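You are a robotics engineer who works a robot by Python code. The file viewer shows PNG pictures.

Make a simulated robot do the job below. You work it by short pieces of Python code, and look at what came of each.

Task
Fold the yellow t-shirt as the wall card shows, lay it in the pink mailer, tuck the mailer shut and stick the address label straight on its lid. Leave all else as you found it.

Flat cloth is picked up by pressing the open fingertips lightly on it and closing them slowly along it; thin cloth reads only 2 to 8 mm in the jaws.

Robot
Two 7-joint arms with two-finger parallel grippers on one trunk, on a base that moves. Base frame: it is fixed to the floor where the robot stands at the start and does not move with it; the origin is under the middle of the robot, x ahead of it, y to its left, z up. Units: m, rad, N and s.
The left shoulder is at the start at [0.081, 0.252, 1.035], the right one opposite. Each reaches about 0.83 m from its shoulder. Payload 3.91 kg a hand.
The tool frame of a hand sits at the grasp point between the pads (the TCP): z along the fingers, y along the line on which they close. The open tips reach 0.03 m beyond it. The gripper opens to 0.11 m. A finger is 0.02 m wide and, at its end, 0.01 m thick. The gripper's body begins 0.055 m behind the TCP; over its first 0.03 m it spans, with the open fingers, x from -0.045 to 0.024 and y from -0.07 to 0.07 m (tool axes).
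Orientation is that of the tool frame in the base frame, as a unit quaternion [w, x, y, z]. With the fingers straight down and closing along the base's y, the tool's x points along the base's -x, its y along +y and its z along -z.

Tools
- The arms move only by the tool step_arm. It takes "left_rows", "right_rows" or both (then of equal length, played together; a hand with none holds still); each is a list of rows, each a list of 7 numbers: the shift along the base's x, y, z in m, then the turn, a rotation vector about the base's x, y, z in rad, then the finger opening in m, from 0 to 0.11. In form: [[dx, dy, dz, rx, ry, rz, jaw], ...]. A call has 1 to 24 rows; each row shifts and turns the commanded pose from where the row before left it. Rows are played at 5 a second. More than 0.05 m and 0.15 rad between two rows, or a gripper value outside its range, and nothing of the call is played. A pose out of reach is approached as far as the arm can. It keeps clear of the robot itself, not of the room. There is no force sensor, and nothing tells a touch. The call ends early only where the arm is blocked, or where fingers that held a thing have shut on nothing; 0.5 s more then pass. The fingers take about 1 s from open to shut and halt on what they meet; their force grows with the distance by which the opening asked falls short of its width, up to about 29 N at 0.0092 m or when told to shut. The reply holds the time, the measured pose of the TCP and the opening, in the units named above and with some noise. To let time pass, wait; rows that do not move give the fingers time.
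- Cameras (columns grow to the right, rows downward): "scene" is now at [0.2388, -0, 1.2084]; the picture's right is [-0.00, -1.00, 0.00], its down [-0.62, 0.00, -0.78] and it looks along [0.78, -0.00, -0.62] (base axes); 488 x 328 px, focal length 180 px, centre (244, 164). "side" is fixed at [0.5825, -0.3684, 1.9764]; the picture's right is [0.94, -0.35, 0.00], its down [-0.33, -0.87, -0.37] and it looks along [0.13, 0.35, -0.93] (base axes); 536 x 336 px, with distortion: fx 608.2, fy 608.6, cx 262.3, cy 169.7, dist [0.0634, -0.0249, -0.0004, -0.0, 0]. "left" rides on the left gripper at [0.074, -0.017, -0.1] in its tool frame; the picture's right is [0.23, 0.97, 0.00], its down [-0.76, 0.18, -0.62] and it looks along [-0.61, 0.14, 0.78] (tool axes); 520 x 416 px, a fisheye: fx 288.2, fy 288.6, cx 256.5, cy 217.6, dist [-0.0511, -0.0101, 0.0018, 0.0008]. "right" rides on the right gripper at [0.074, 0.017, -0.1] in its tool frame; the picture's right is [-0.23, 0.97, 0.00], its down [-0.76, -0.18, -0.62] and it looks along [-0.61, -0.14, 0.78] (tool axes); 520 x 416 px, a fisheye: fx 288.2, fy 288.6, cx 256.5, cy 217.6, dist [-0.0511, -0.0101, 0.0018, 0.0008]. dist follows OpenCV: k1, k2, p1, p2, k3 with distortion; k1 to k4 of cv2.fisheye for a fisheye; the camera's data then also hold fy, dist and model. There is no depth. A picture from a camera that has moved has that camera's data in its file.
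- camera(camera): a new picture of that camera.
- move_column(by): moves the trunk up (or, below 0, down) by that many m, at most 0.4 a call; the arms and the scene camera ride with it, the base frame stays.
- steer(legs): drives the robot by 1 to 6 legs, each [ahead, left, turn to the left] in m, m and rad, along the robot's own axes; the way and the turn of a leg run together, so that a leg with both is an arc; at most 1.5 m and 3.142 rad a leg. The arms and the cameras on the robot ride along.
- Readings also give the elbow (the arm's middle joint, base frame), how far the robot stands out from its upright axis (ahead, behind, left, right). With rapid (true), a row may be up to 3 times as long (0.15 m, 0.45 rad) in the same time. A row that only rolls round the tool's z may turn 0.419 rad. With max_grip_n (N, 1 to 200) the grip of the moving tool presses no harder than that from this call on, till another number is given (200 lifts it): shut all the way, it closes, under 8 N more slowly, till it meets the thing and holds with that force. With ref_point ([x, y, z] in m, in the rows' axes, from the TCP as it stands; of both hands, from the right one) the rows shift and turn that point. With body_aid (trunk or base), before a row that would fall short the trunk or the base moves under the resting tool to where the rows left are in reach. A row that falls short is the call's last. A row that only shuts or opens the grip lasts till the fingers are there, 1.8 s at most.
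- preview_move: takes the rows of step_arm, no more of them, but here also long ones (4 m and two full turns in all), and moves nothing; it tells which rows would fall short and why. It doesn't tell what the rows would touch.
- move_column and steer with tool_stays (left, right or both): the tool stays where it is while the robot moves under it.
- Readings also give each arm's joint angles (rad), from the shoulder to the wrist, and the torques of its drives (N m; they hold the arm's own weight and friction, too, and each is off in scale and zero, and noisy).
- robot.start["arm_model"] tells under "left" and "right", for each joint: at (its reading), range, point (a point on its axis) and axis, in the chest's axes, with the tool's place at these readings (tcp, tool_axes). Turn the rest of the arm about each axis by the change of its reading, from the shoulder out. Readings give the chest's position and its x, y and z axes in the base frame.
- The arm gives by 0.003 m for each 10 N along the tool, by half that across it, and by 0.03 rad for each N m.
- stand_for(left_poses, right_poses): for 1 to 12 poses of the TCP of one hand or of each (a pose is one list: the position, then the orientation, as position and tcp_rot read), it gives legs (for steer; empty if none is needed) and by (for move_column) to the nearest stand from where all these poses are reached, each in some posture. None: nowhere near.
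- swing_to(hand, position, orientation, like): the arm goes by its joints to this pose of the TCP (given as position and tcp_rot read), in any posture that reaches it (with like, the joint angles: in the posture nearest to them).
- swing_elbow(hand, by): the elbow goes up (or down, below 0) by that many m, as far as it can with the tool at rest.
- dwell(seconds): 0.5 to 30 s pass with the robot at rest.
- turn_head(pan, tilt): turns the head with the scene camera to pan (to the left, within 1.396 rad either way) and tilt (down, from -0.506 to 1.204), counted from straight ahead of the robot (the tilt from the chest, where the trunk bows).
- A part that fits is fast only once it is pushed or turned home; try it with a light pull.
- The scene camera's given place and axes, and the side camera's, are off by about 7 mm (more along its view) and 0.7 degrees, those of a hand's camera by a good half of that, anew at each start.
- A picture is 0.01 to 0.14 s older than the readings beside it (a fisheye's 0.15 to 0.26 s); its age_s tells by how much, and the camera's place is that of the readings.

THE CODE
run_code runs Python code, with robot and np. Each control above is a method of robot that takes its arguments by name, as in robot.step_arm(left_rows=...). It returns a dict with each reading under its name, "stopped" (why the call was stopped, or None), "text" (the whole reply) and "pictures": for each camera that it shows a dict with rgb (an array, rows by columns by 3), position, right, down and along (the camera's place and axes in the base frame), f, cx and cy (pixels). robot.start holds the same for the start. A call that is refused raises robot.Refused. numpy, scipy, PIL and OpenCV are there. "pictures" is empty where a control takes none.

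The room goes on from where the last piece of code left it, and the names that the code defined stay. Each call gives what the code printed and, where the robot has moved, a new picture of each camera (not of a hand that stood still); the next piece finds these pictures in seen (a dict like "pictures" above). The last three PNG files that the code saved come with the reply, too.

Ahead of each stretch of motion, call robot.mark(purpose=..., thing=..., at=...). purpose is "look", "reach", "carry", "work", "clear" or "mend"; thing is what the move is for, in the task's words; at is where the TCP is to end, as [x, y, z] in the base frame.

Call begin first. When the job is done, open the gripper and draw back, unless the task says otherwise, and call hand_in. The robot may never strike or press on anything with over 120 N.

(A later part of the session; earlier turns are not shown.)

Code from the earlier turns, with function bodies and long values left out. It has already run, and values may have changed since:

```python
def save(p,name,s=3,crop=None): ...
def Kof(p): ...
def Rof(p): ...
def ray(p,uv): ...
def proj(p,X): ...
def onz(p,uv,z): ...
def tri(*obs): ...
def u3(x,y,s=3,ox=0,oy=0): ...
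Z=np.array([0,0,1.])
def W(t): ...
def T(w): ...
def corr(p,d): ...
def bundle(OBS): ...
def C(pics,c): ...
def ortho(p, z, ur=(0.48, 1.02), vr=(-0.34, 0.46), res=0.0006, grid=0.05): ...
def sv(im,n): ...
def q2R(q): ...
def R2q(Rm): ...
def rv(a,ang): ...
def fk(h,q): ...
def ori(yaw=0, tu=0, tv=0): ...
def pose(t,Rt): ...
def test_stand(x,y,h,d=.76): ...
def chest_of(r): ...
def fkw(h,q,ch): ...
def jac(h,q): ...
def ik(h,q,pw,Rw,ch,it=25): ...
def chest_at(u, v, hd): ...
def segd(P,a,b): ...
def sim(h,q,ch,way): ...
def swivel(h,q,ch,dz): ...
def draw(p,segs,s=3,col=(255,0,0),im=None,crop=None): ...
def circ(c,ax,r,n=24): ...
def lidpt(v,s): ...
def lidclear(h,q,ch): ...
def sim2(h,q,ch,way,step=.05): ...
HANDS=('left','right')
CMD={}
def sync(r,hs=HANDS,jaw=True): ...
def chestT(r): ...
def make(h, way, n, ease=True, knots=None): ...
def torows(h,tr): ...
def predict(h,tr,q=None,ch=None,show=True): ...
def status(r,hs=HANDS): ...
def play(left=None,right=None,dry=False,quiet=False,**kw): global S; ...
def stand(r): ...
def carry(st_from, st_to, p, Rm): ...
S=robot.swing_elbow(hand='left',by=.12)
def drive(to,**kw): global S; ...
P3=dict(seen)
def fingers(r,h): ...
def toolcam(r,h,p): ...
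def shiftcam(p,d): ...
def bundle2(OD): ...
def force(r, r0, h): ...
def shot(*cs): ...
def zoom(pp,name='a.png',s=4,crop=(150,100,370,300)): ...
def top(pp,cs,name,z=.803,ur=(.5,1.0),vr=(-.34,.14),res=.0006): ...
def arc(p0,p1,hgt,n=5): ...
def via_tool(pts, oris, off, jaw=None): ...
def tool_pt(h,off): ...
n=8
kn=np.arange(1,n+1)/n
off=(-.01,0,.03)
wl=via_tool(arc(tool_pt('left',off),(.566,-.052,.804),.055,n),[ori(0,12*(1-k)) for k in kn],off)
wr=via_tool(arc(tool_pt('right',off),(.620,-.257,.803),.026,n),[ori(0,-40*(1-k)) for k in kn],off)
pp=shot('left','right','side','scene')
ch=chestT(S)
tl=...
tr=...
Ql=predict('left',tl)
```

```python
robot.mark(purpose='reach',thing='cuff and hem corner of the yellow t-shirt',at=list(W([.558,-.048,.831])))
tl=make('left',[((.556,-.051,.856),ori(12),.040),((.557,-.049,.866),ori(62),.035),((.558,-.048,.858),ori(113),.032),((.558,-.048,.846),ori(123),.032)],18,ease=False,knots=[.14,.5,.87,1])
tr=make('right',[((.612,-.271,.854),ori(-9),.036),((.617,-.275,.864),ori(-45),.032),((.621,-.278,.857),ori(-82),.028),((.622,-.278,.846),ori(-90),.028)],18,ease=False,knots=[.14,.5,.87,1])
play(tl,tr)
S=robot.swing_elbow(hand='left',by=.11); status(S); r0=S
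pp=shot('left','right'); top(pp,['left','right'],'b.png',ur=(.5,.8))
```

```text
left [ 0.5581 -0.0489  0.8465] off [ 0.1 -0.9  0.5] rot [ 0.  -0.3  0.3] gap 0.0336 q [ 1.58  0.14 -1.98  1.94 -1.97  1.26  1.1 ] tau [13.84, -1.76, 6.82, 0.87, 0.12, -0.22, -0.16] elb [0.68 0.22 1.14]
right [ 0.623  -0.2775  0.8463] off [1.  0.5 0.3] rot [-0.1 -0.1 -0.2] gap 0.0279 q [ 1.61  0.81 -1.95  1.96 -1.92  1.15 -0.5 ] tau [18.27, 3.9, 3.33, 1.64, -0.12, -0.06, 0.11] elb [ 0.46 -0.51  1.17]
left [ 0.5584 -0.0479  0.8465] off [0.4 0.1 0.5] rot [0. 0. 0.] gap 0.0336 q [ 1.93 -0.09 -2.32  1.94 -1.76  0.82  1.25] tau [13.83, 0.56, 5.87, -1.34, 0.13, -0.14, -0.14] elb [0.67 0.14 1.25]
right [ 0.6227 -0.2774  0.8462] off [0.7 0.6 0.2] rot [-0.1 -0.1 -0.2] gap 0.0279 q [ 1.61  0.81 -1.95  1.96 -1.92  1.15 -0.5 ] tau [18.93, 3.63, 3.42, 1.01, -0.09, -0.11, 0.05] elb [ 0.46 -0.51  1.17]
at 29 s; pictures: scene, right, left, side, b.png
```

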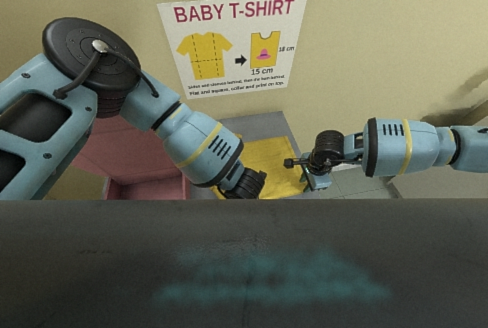

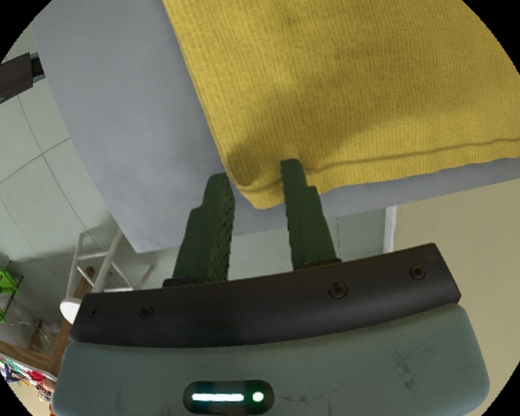

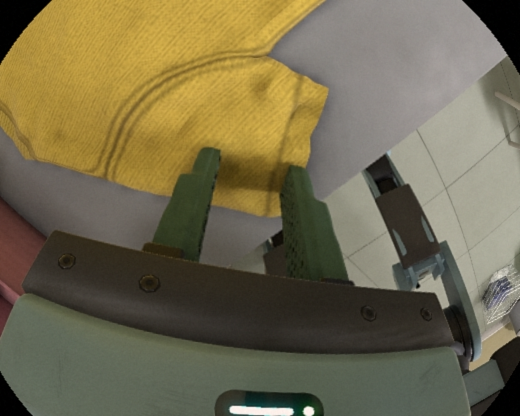

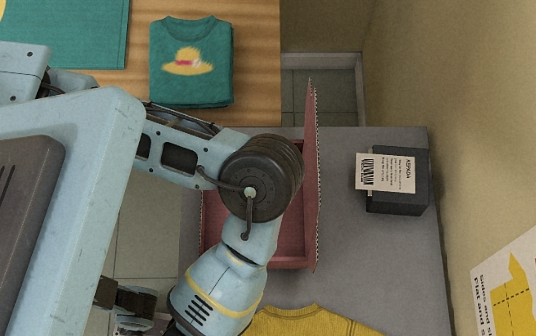

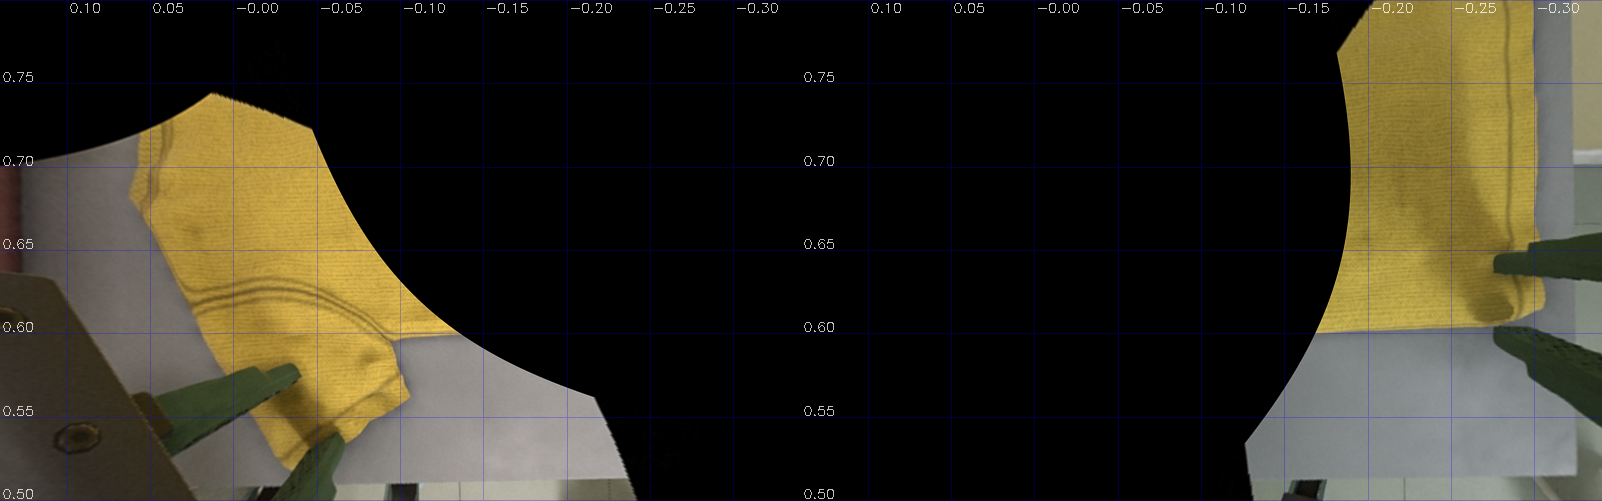

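```python
CMD['left'][2]=.0336
pl=np.array([.555,-.051,.8312]); pr=np.array([.624,-.276,.8305]); nl=np.array([.84,.54,0])
tl=make('left',[(pl,None,None)],3); tr=make('right',[(pr,None,None)],3)
r1=play(tl,tr); print([force(r1,r0,h) for h in HANDS])
robot.mark(purpose='work',thing='near side and sleeve of the yellow t-shirt',at=list(W([.735,-.045,.845])))
tl=make('left',[(pl+.0145*nl,None,0.)],6,ease=False); tr=make('right',[(pr+[.012,0,0],None,0.)],6,ease=False)
tl.append(tl[-1]); tr.append(tr[-1]); r2=play(tl,tr)
pp=shot('left','right'); zoom(pp); top(pp,['left','right'],'b.png',ur=(.5,.8))
```

```text
left [ 0.5556 -0.0515  0.8328] off [ 0.6 -0.5  1.6] rot [ 0.1 -0.   0. ] gap 0.0336 q [ 1.86 -0.07 -2.3   1.91 -1.81  0.88  1.24] tau [12.75, -0.56, 4.94, -0.85, 0.12, -0.42, -0.04] elb [0.67 0.15 1.23]
right [ 0.6245 -0.2755  0.8308] off [0.5 0.5 0.3] rot [-0.1 -0.1 -0.2] gap 0.0279 q [ 1.58  0.79 -1.96  1.92 -1.95  1.13 -0.5 ] tau [18.69, 3.43, 3.12, 1.49, -0.12, -0.19, 0.1] elb [ 0.47 -0.5   1.16]
[array([1.5, 0.3, 3.5]), array([ 0.9, -0.5, -0.1])]
left [ 0.5671 -0.0439  0.8327] off [-0.1 -0.8  1.5] rot [-0.4  0.1 -0.1] gap 0.0071 q [ 1.83 -0.01 -2.28  1.91 -1.83  0.89  1.19] tau [13.38, -0.05, 4.19, -1.45, 0.01, 0.07, -0.08] elb [0.68 0.17 1.22]
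right [ 0.6369 -0.2757  0.8306] off [0.9 0.3 0.1] rot [-0.1 -0.2 -0.2] gap 0.0052 q [ 1.58  0.77 -1.95  1.87 -1.92  1.12 -0.53] tau [18.85, 3.54, 3.32, 1.02, -0.2, -0.21, 0.11] elb [ 0.47 -0.5   1.16]
at 32 s; pictures: scene, right, left, side, a.png, b.png
```

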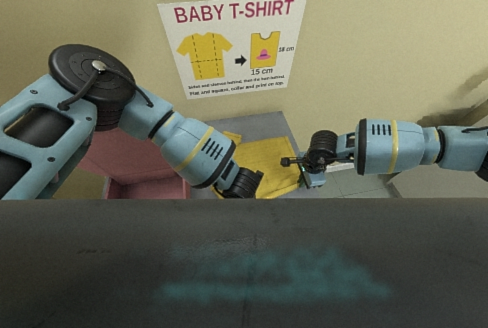

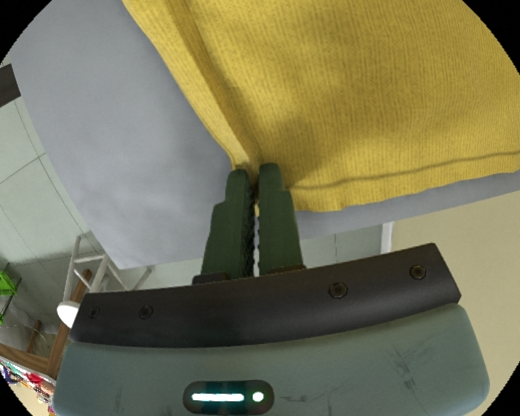

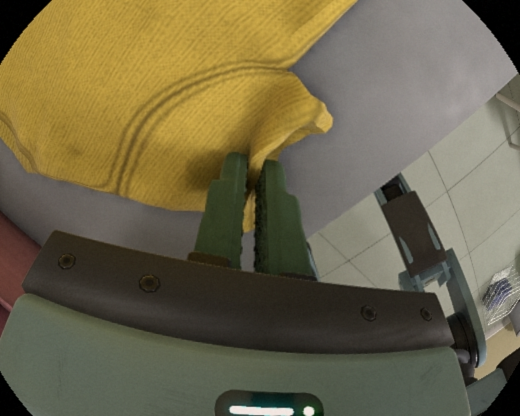

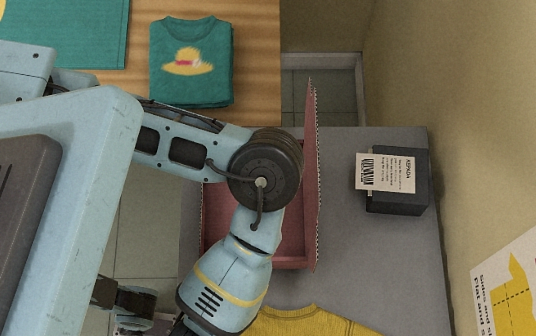

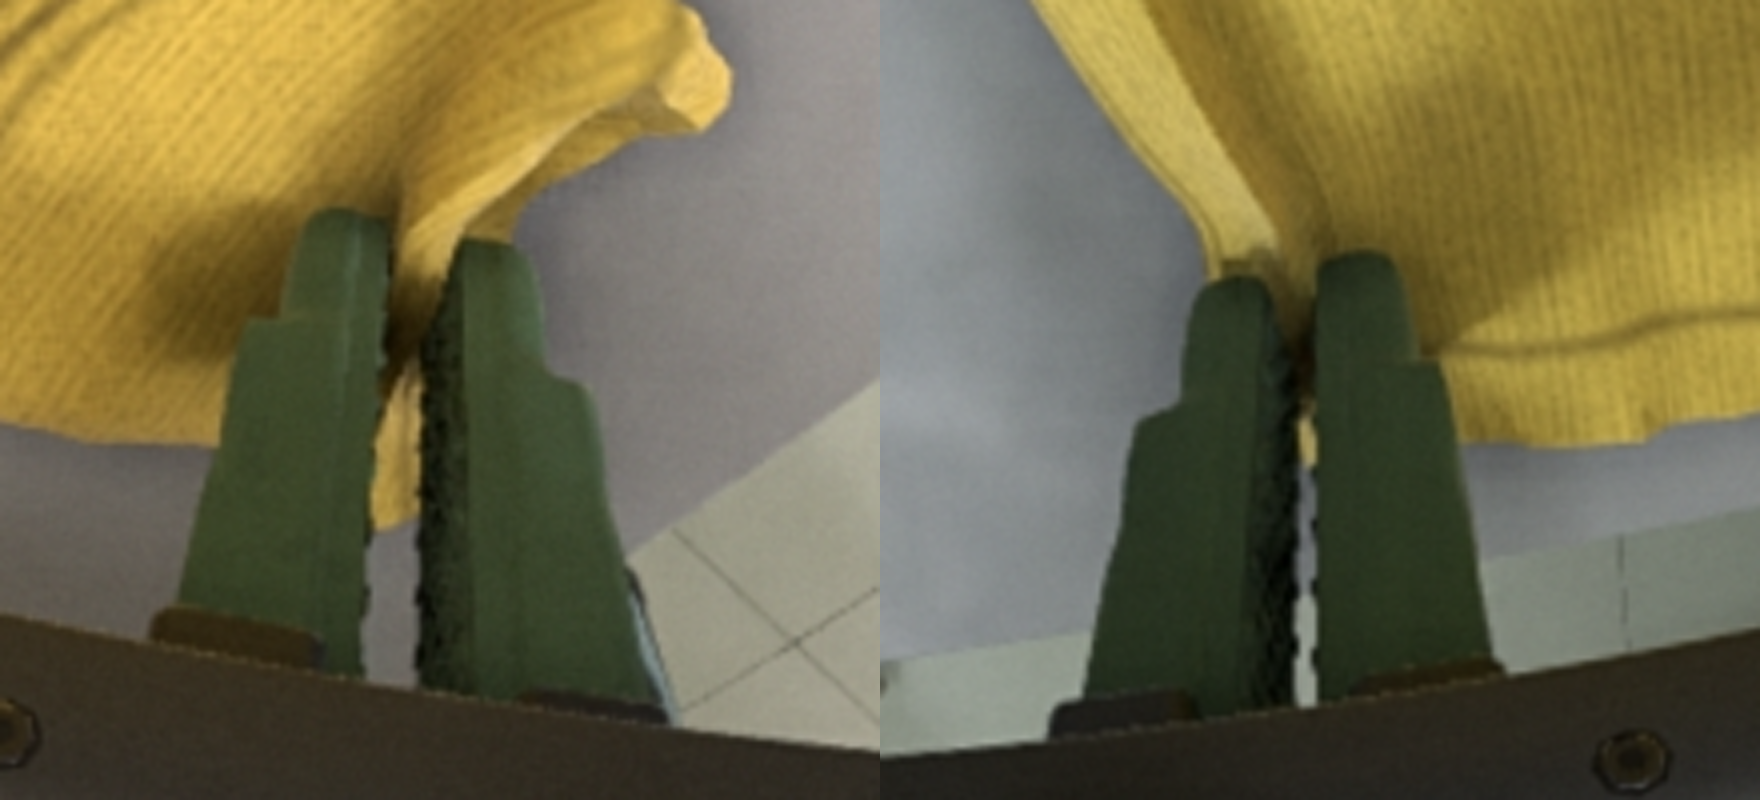

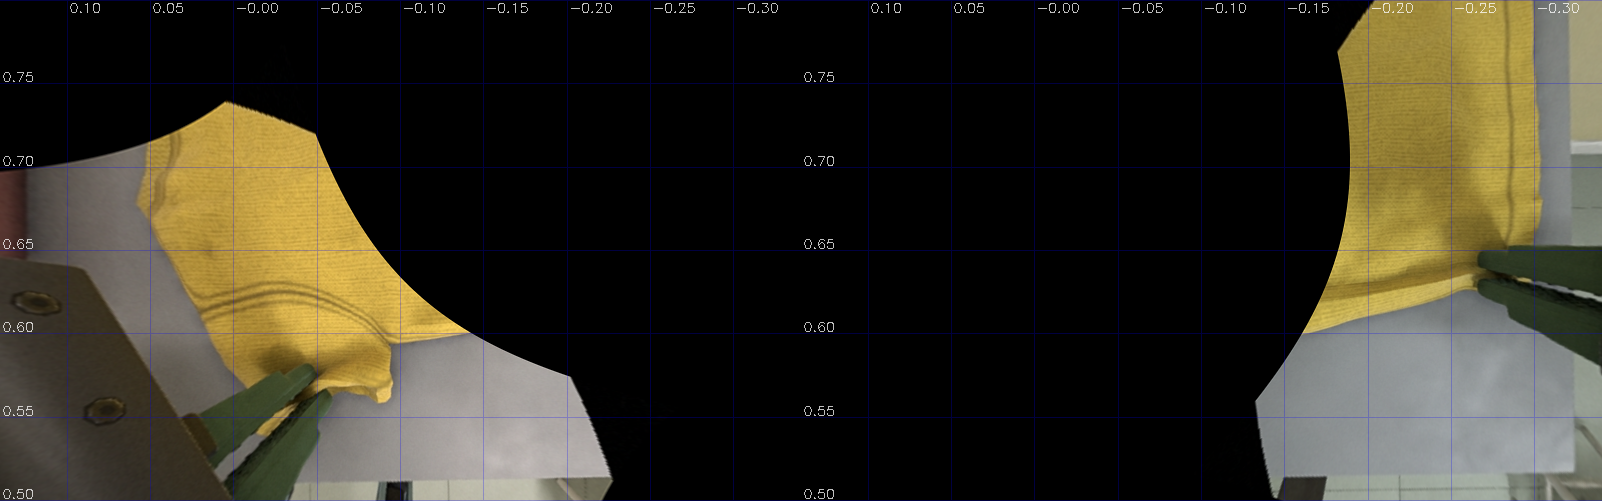

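```python
tip=(0,0,.03)
wl=via_tool(arc(tool_pt('left',tip),(.722,-.046,.823),.048,n),[ori(123-66*k,12*k) for k in kn],tip)
wr=via_tool(arc(tool_pt('right',tip),(.684,-.276,.820),.012,n),[ori(-90,-40*k) for k in kn],tip)
tl=make('left',wl,14,knots=kn); tr=make('right',wr,14,knots=kn)
predict('left',tl); predict('right',tr)
pv=robot.preview_move(left_rows=torows('left',tl),right_rows=torows('right',tr))['text']; print(pv)
if pv.startswith('every'):
    play(tl,tr); pp=shot('left','right','side','scene'); zoom({h:pp[h] for h in HANDS},s=3,crop=(100,0,400,300)); top(pp,['left','right'],'b.png',ur=(.58,.88),z=.807); top(pp,['scene'],'c.png',ur=(.58,.98),z=.807)
```

```text
left q [ 1.95 -0.01 -2.38  1.64 -1.73  0.81 -0.22] err 0.0001 margin 0.19 lid 0.049 step 0.19 elbow [0.68 0.17 1.26]
right q [ 1.52  0.26 -1.89  0.81 -1.26  1.74 -1.21] err 0.0000 margin 0.26 lid 0.299 step 0.13 elbow [ 0.56 -0.36  1.13]
every row is in reach
left [ 0.7164 -0.0462  0.8521] off [ 0.6 -0.2 -0.2] rot [ 0.   0.1 -0.1] gap 0.0034 q [ 1.85  0.09 -2.23  1.65 -1.83  0.96 -0.27] tau [17.38, -0.71, 6.2, -2.22, 0.06, -0.21, -0.15] elb [0.69 0.2  1.23]
right [ 0.7042 -0.2755  0.8429] off [ 0.9  0.5 -0.1] rot [ 0.1 -0.1 -0.1] gap 0.0049 q [ 1.52  0.26 -1.89  0.82 -1.25  1.74 -1.2 ] tau [27.01, 3.08, 1.88, -0.42, 0.05, 0.41, 0.09] elb [ 0.56 -0.36  1.13]
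at 36 s; pictures: scene, right, left, side, a.png, b.png, c.png
```

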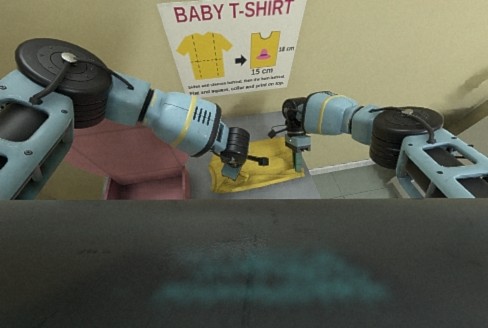

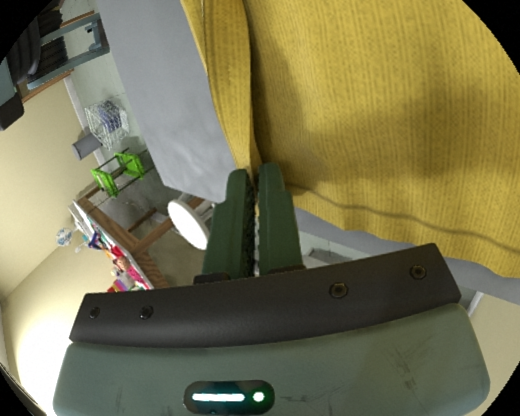

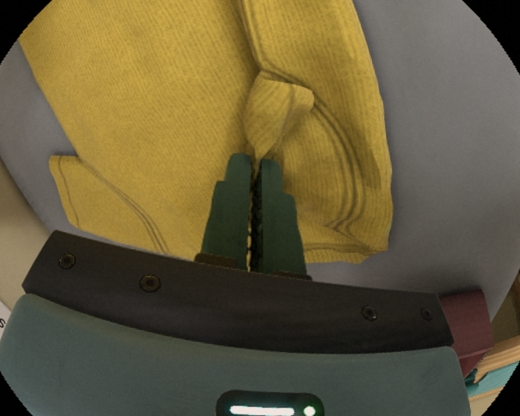

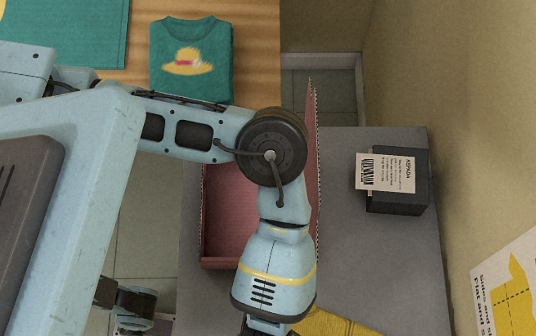

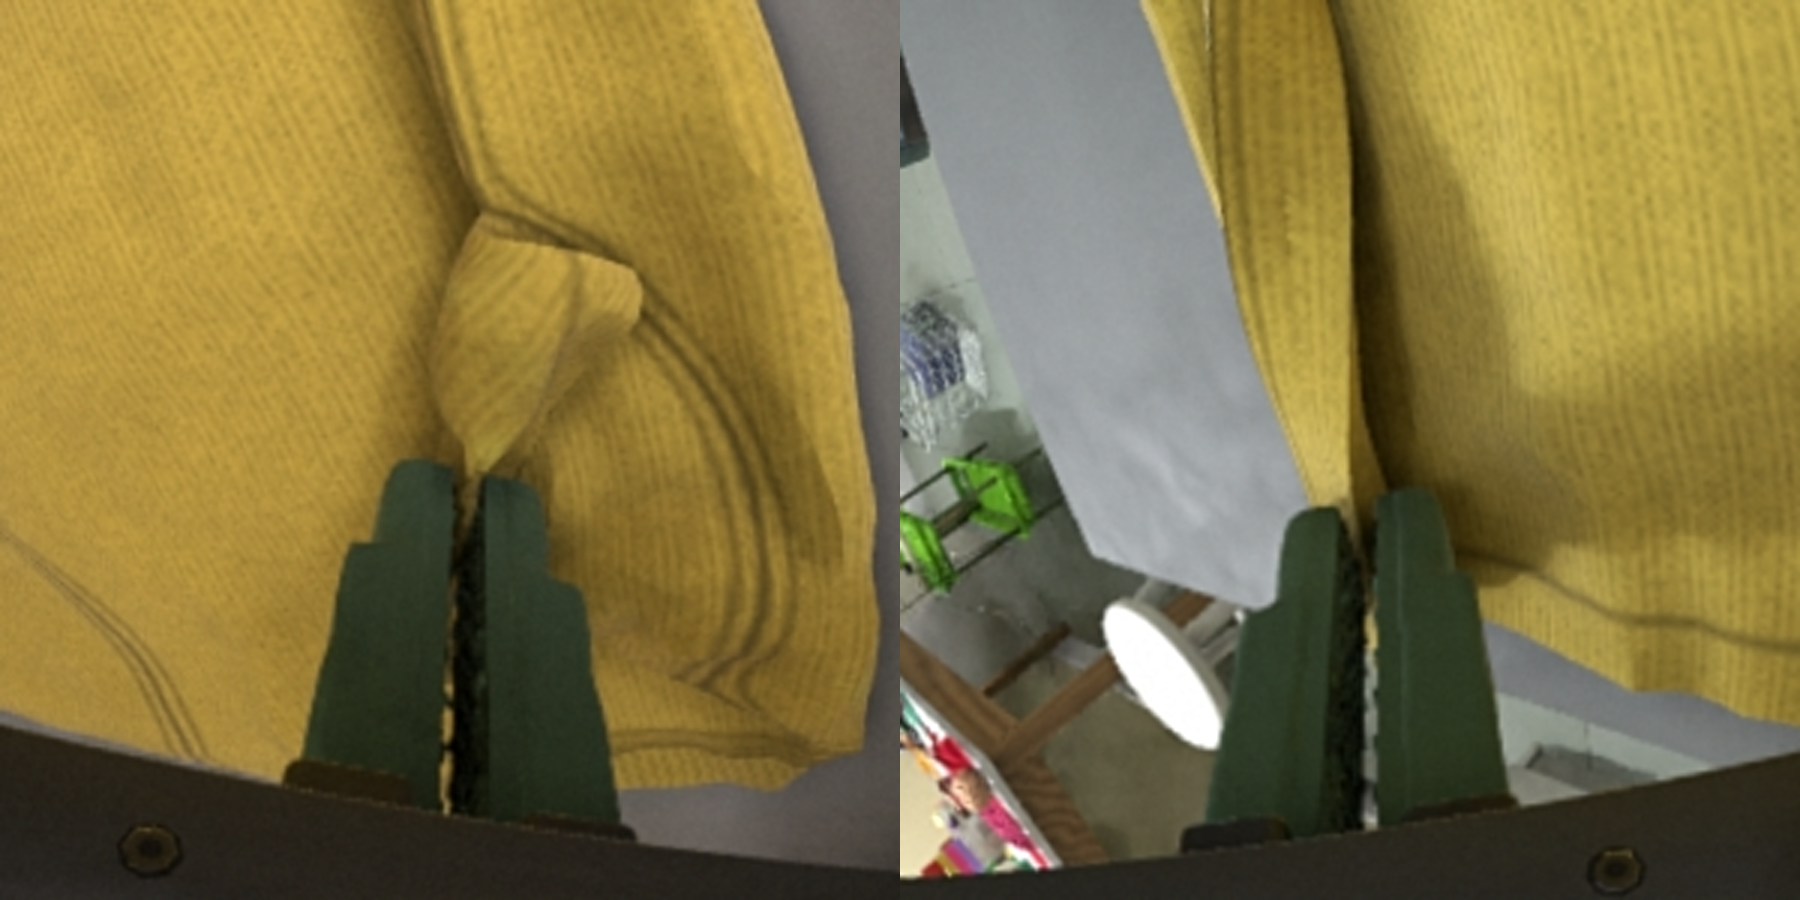

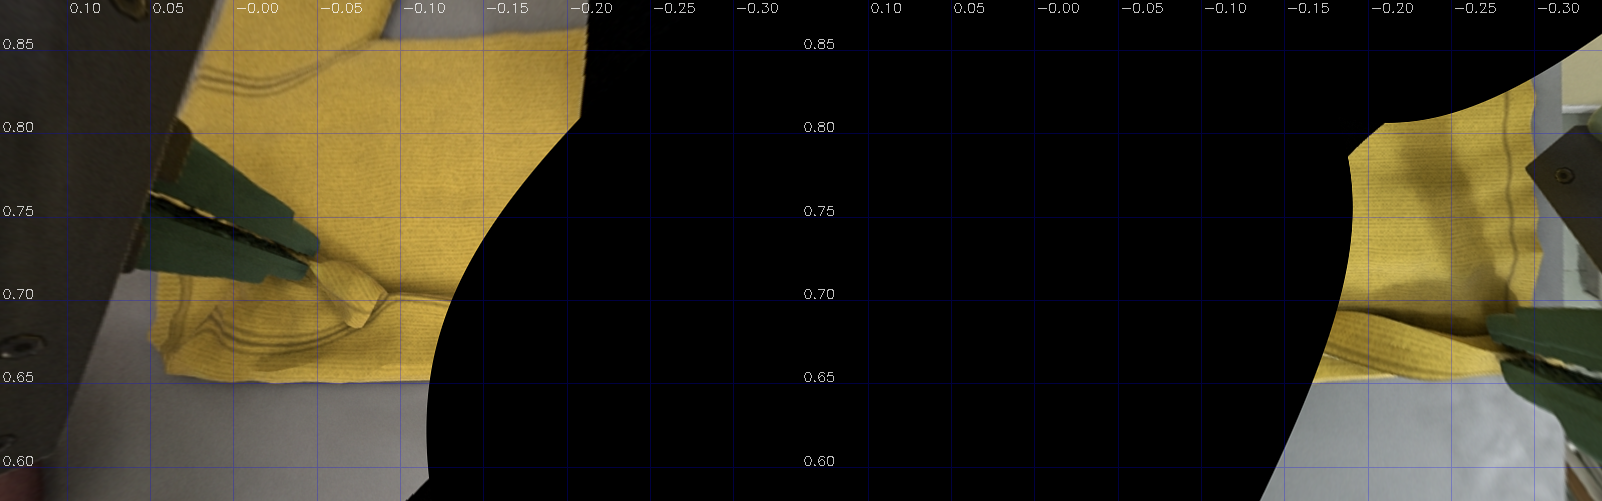

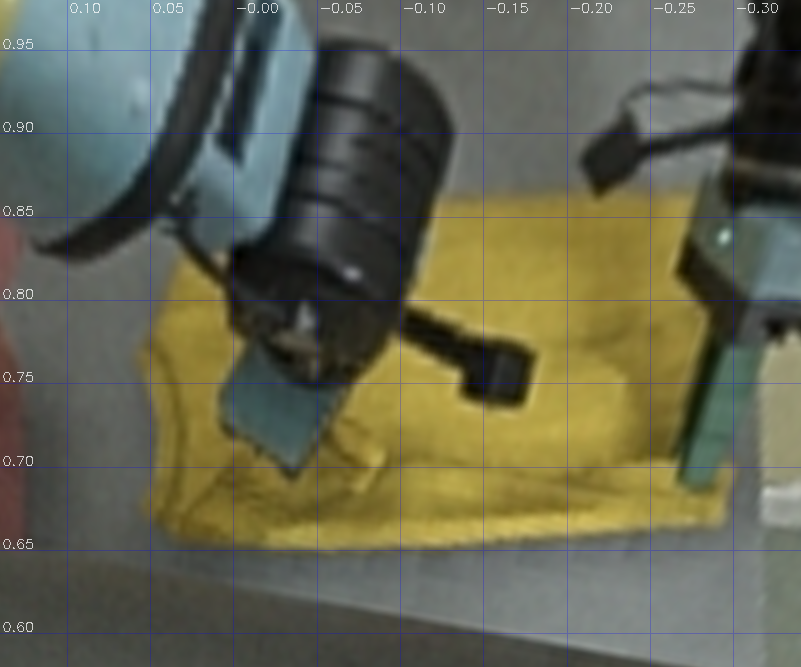

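```python
robot.mark(purpose='clear',thing='near side and sleeve of the yellow t-shirt',at=list(W([.755,-.068,.85])))
wl=[via_tool([(.729,-.0505,.822)],[ori(57,12)],tip,.02)[0],via_tool([(.762,-.072,.821)],[ori(57,14)],tip,.045)[0]]
wr=[via_tool([(.692,-.276,.821)],[ori(-90,-27)],tip,.02)[0],via_tool([(.726,-.276,.816)],[ori(-90,0)],tip,.045)[0]]
tl=make('left',wl,8,knots=[.375,1],ease=False); tr=make('right',wr,8,knots=[.375,1],ease=False)
predict('left',tl); predict('right',tr)
play(tl,tr); pp=shot('left','right','side','scene'); zoom({h:pp[h] for h in HANDS},s=3,crop=(100,0,400,300)); top(pp,['left','right'],'b.png',ur=(.58,.88),z=.807)
```

```text
left q [ 1.82  0.02 -2.21  1.46 -1.78  0.96 -0.39] err 0.0001 margin 0.33 lid 0.027 step 0.05 elbow [0.68 0.18 1.22]
right q [ 1.65  0.6  -1.93  1.54 -1.71  1.12 -0.75] err 0.0000 margin 0.35 lid 0.299 step 0.13 elbow [ 0.52 -0.46  1.17]
left [ 0.7557 -0.0724  0.8504] off [ 1.  -0.4  0.3] rot [-0.2  0.4 -0.1] gap 0.0454 q [ 1.81  0.03 -2.2   1.45 -1.78  0.96 -0.4 ] tau [17.5, -1.08, 6.28, -2.73, 0.05, -0.3, -0.15] elb [0.68 0.18 1.21]
right [ 0.7271 -0.2753  0.8464] off [1.1 0.7 0.4] rot [-0.1  0.1 -0.1] gap 0.0448 q [ 1.64  0.6  -1.91  1.54 -1.72  1.13 -0.75] tau [23.91, 3.36, 3.87, 0.09, -0.02, -0.05, 0.05] elb [ 0.52 -0.46  1.17]
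at 38 s; pictures: scene, right, left, side, a.png, b.png
```

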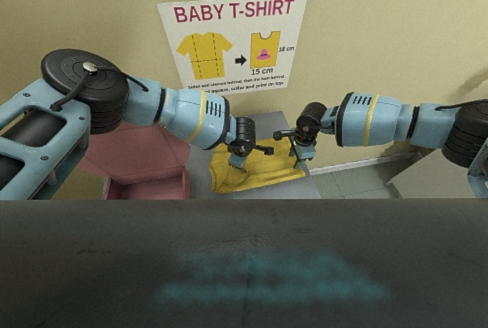

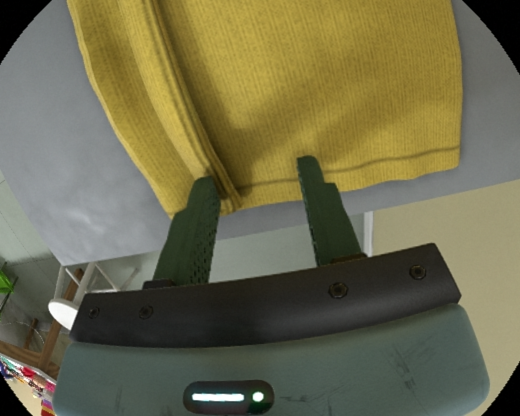

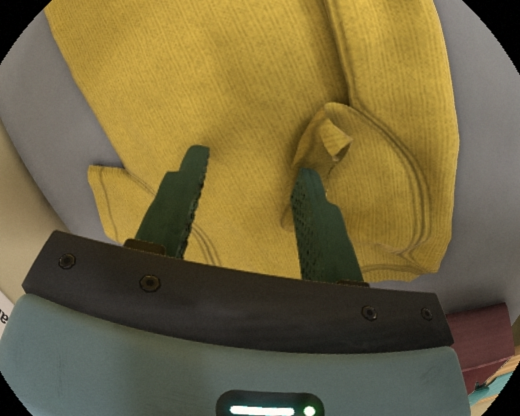

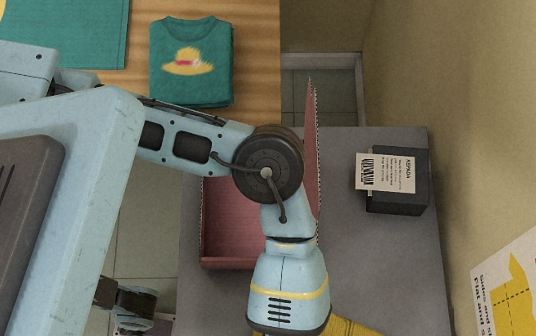

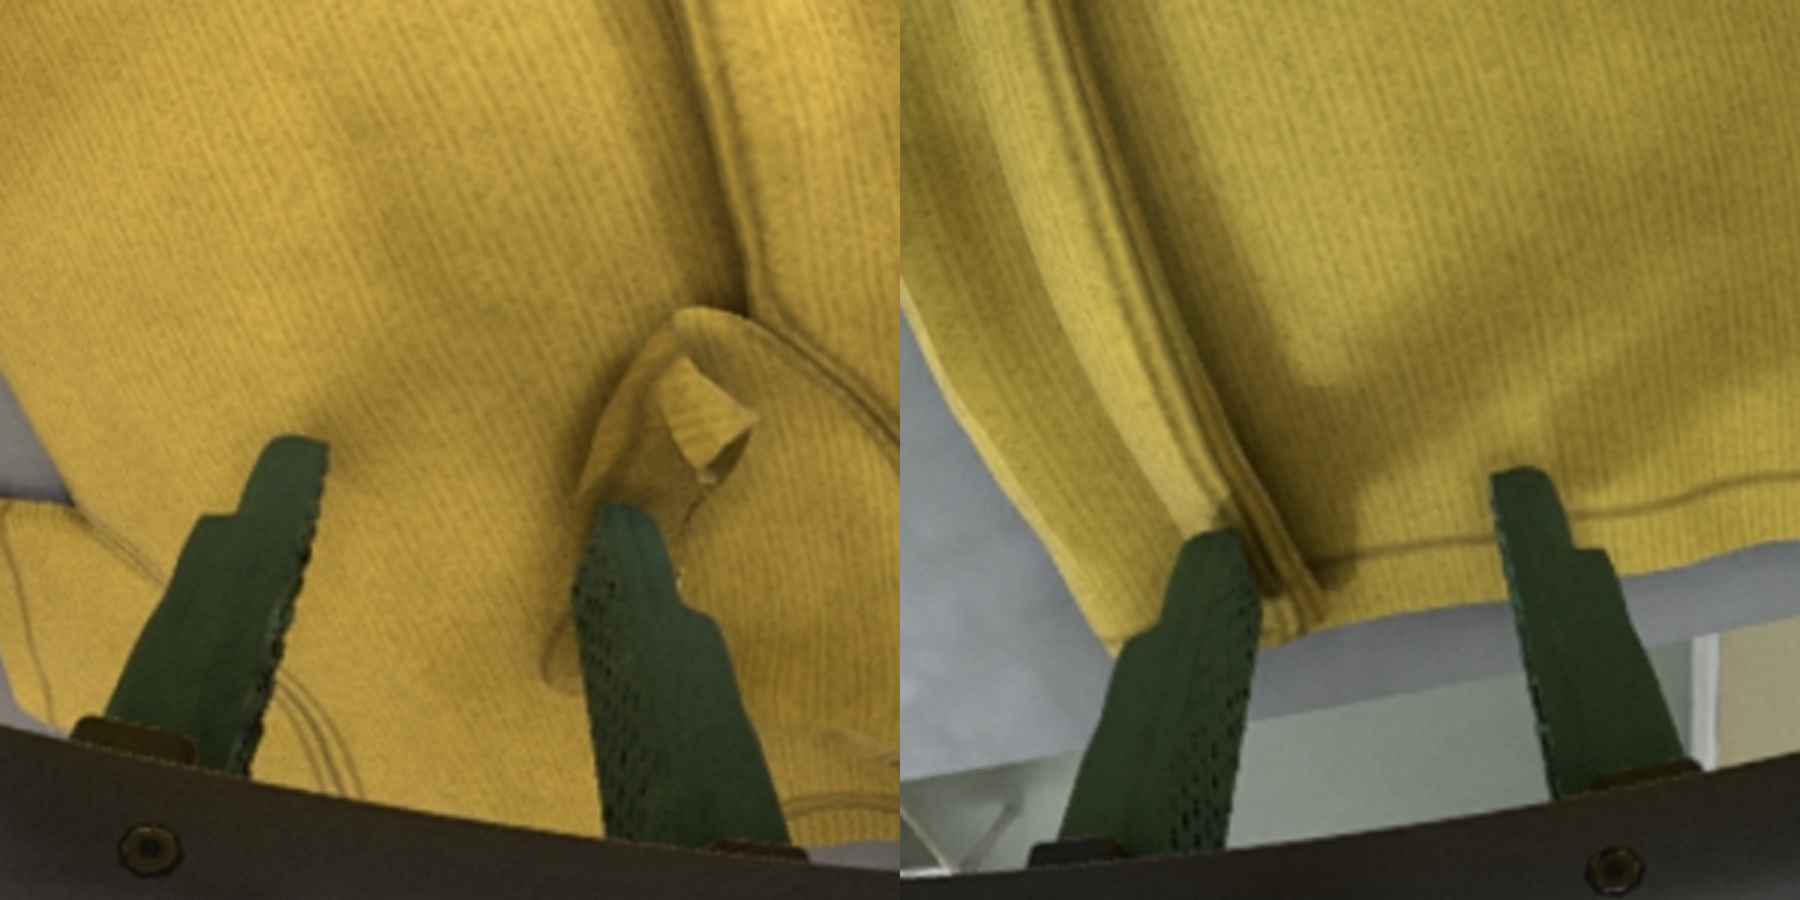

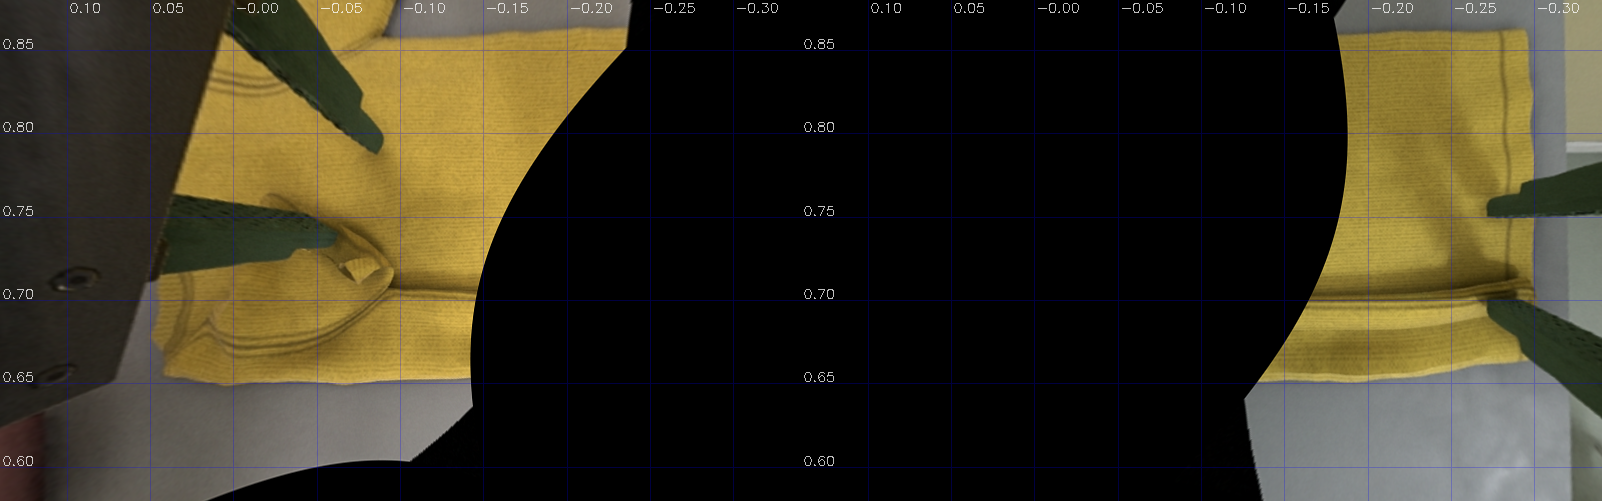

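```python
wl=via_tool([(.792,-.091,.822)],[ori(57,18)],tip)
wr=via_tool([(.722,-.276,.834)],[ori(-90,0)],tip)
tl=make('left',wl,5); tr=make('right',wr,5)
predict('left',tl)
play(tl,tr); pp=shot('left','right','side','scene'); zoom({h:pp[h] for h in HANDS},s=3,crop=(150,0,450,300)); top(pp,['left','right'],'b.png',ur=(.58,.88),z=.807)
```

```text
left q [ 1.79 -0.04 -2.21  1.33 -1.8   0.96 -0.42] err 0.0001 margin 0.35 lid 0.027 step 0.04 elbow [0.68 0.16 1.21]
left [ 0.7836 -0.0913  0.8496] off [ 0.9 -0.3 -0.9] rot [-0.4  0.3 -0. ] gap 0.0454 q [ 1.79 -0.03 -2.21  1.32 -1.8   0.96 -0.43] tau [17.7, -1.17, 6.36, -3.22, -0.01, -0.09, -0.1] elb [0.68 0.16 1.21]
right [ 0.7229 -0.2753  0.8639] off [ 0.9  0.7 -0.1] rot [ 0.1  0.1 -0.1] gap 0.0448 q [ 1.66  0.63 -1.9   1.59 -1.71  1.16 -0.74] tau [23.8, 3.13, 3.88, 0.07, -0.04, -0.11, 0.05] elb [ 0.51 -0.46  1.18]
at 40 s; pictures: scene, right, left, side, a.png, b.png
```

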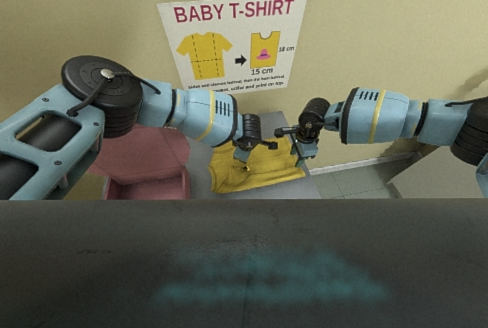

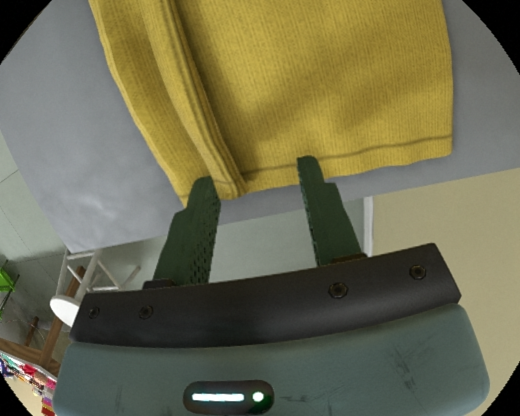

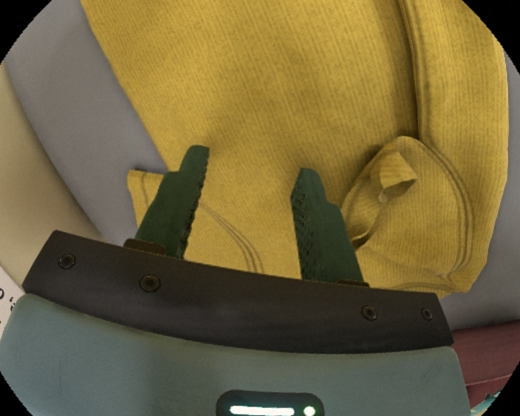

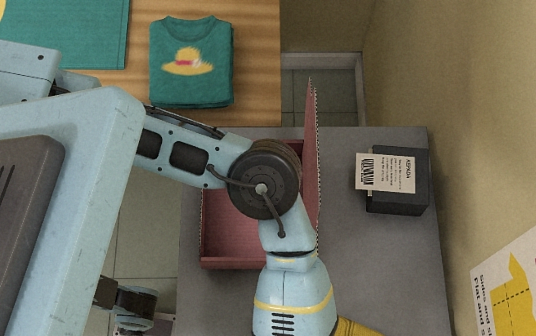

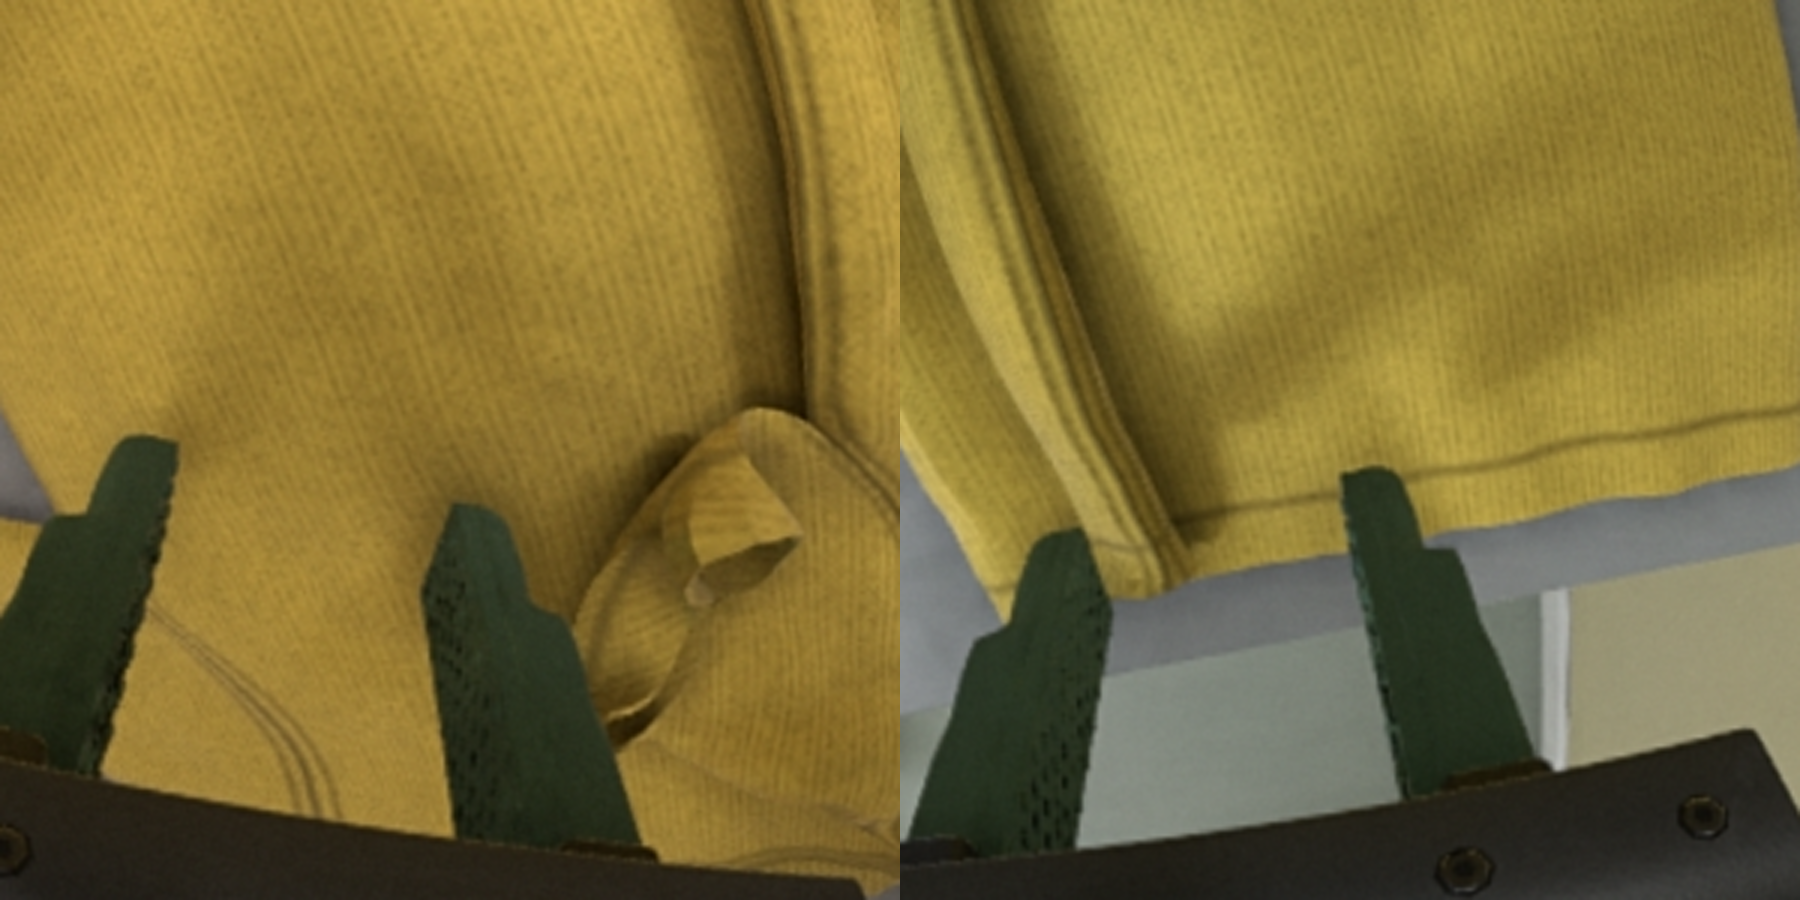

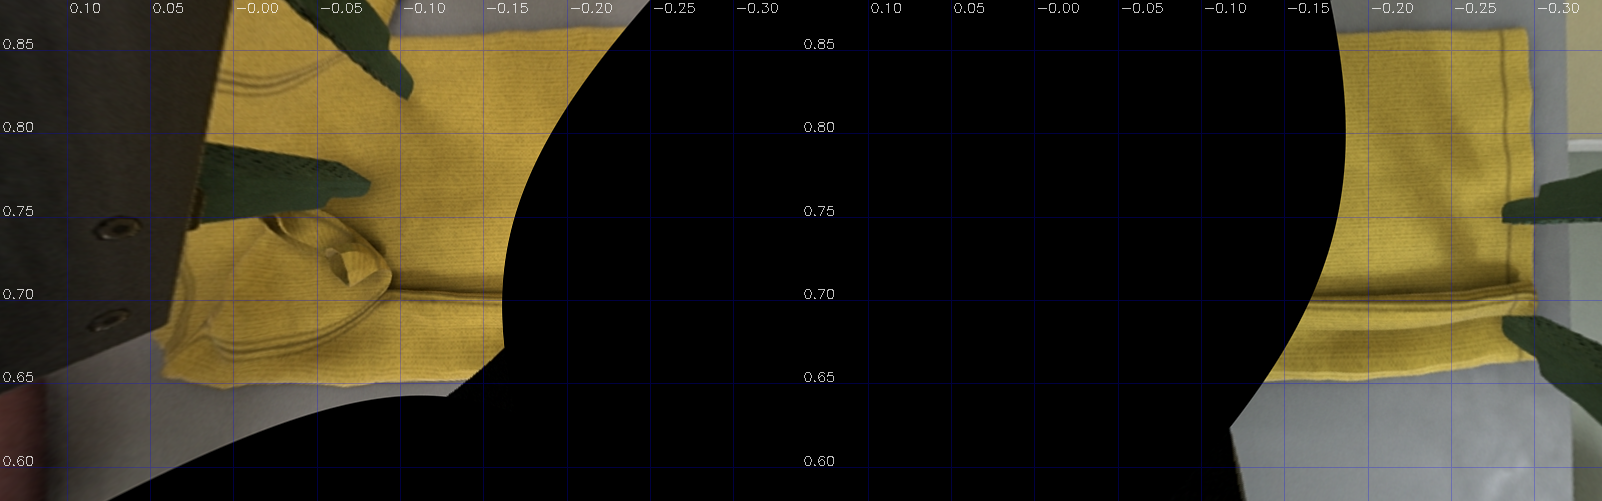

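```python
def test_stand2(u,v,hd,d=.73):
    Rb=rv(Z,np.radians(hd)); Lp=[];Rp=[]
    for sgn,lst in((1,Lp),(-1,Rp)):
        sh=np.array([.0274,.252*sgn,1.232])
        for az,el in ((0,0),(50,0),(100,0),(30,-45),(30,40)):
            a=np.radians(az)*sgn; e=np.radians(el); dv=np.array([np.cos(a)*np.cos(e),np.sin(a)*np.cos(e),np.sin(e)])
            yv=np.cross(Z,dv); yv/=np.linalg.norm(yv); Rm=np.array([np.cross(yv,dv),yv,dv]).T
            lst.append(pose(np.array([u,v,0])+Rb@(sh+d*dv),Rb@Rm))
    s=robot.stand_for(left_poses=Lp,right_poses=Rp); lg=s['legs']
    if lg is None: return None
    f=stand(S); t=np.array([f[0],f[1],0]); h=f[2]
    for l in lg: t=t+rv(Z,np.radians(h))@np.array([l[0],l[1],0]); h+=np.degrees(l[2])
    return round(t[0],3),round(t[1],3),round(h),s['by']
f=stand(S); print(f)
for dh in(0,-15,-30):
    for a in(0,1,2,3):
        row=[]
        for b in(-1,0,1):
            t=np.array([f[0],f[1],0])+rv(Z,np.radians(f[2]))@np.array([a*.075,b*.075,0])
            row.append('(%.3f %.3f)->%s'%(t[0],t[1],str(test_stand2(t[0],t[1],f[2]+dh,.77)).replace('np.float64','')))
        print(round(f[2]+dh),*row)
save(P3['left'],'a.png',8,(220,0,420,60))
```

```text
(np.float64(0.28337727286687175), np.float64(0.010265048588999388), np.float64(-10.346712782473059))
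-10 (0.270 -0.064)->None (0.283 0.010)->((0.357), (-0.003), -10, 0.0) (0.297 0.084)->((0.371), (0.071), -10, 0.0)
-10 (0.344 -0.077)->None (0.357 -0.003)->((0.357), (-0.003), -10, 0.0) (0.371 0.071)->((0.444), (0.057), -10, 0.0)
-10 (0.417 -0.090)->None (0.431 -0.017)->None (0.444 0.057)->((0.444), (0.057), -10, 0.0)
-10 (0.491 -0.104)->None (0.505 -0.030)->None (0.518 0.044)->None
-25 (0.270 -0.064)->None (0.283 0.010)->((0.283), (0.01), -25, 0.0) (0.297 0.084)->((0.297), (0.084), -25, 0.0)
-25 (0.344 -0.077)->None (0.357 -0.003)->((0.357), (-0.003), -25, 0.0) (0.371 0.071)->((0.371), (0.071), -25, 0.0)
-25 (0.417 -0.090)->None (0.431 -0.017)->None (0.444 0.057)->((0.444), (0.057), -25, 0.0)
-25 (0.491 -0.104)->None (0.505 -0.030)->None (0.518 0.044)->None
-40 (0.270 -0.064)->None (0.283 0.010)->((0.283), (0.01), -40, 0.0) (0.297 0.084)->((0.297), (0.084), -40, 0.0)
-40 (0.344 -0.077)->None (0.357 -0.003)->((0.357), (-0.003), -40, 0.0) (0.371 0.071)->((0.371), (0.071), -40, 0.0)
-40 (0.417 -0.090)->None (0.431 -0.017)->None (0.444 0.057)->None
-40 (0.491 -0.104)->None (0.505 -0.030)->None (0.518 0.044)->None
at 40 s; pictures: scene, side, a.png
```

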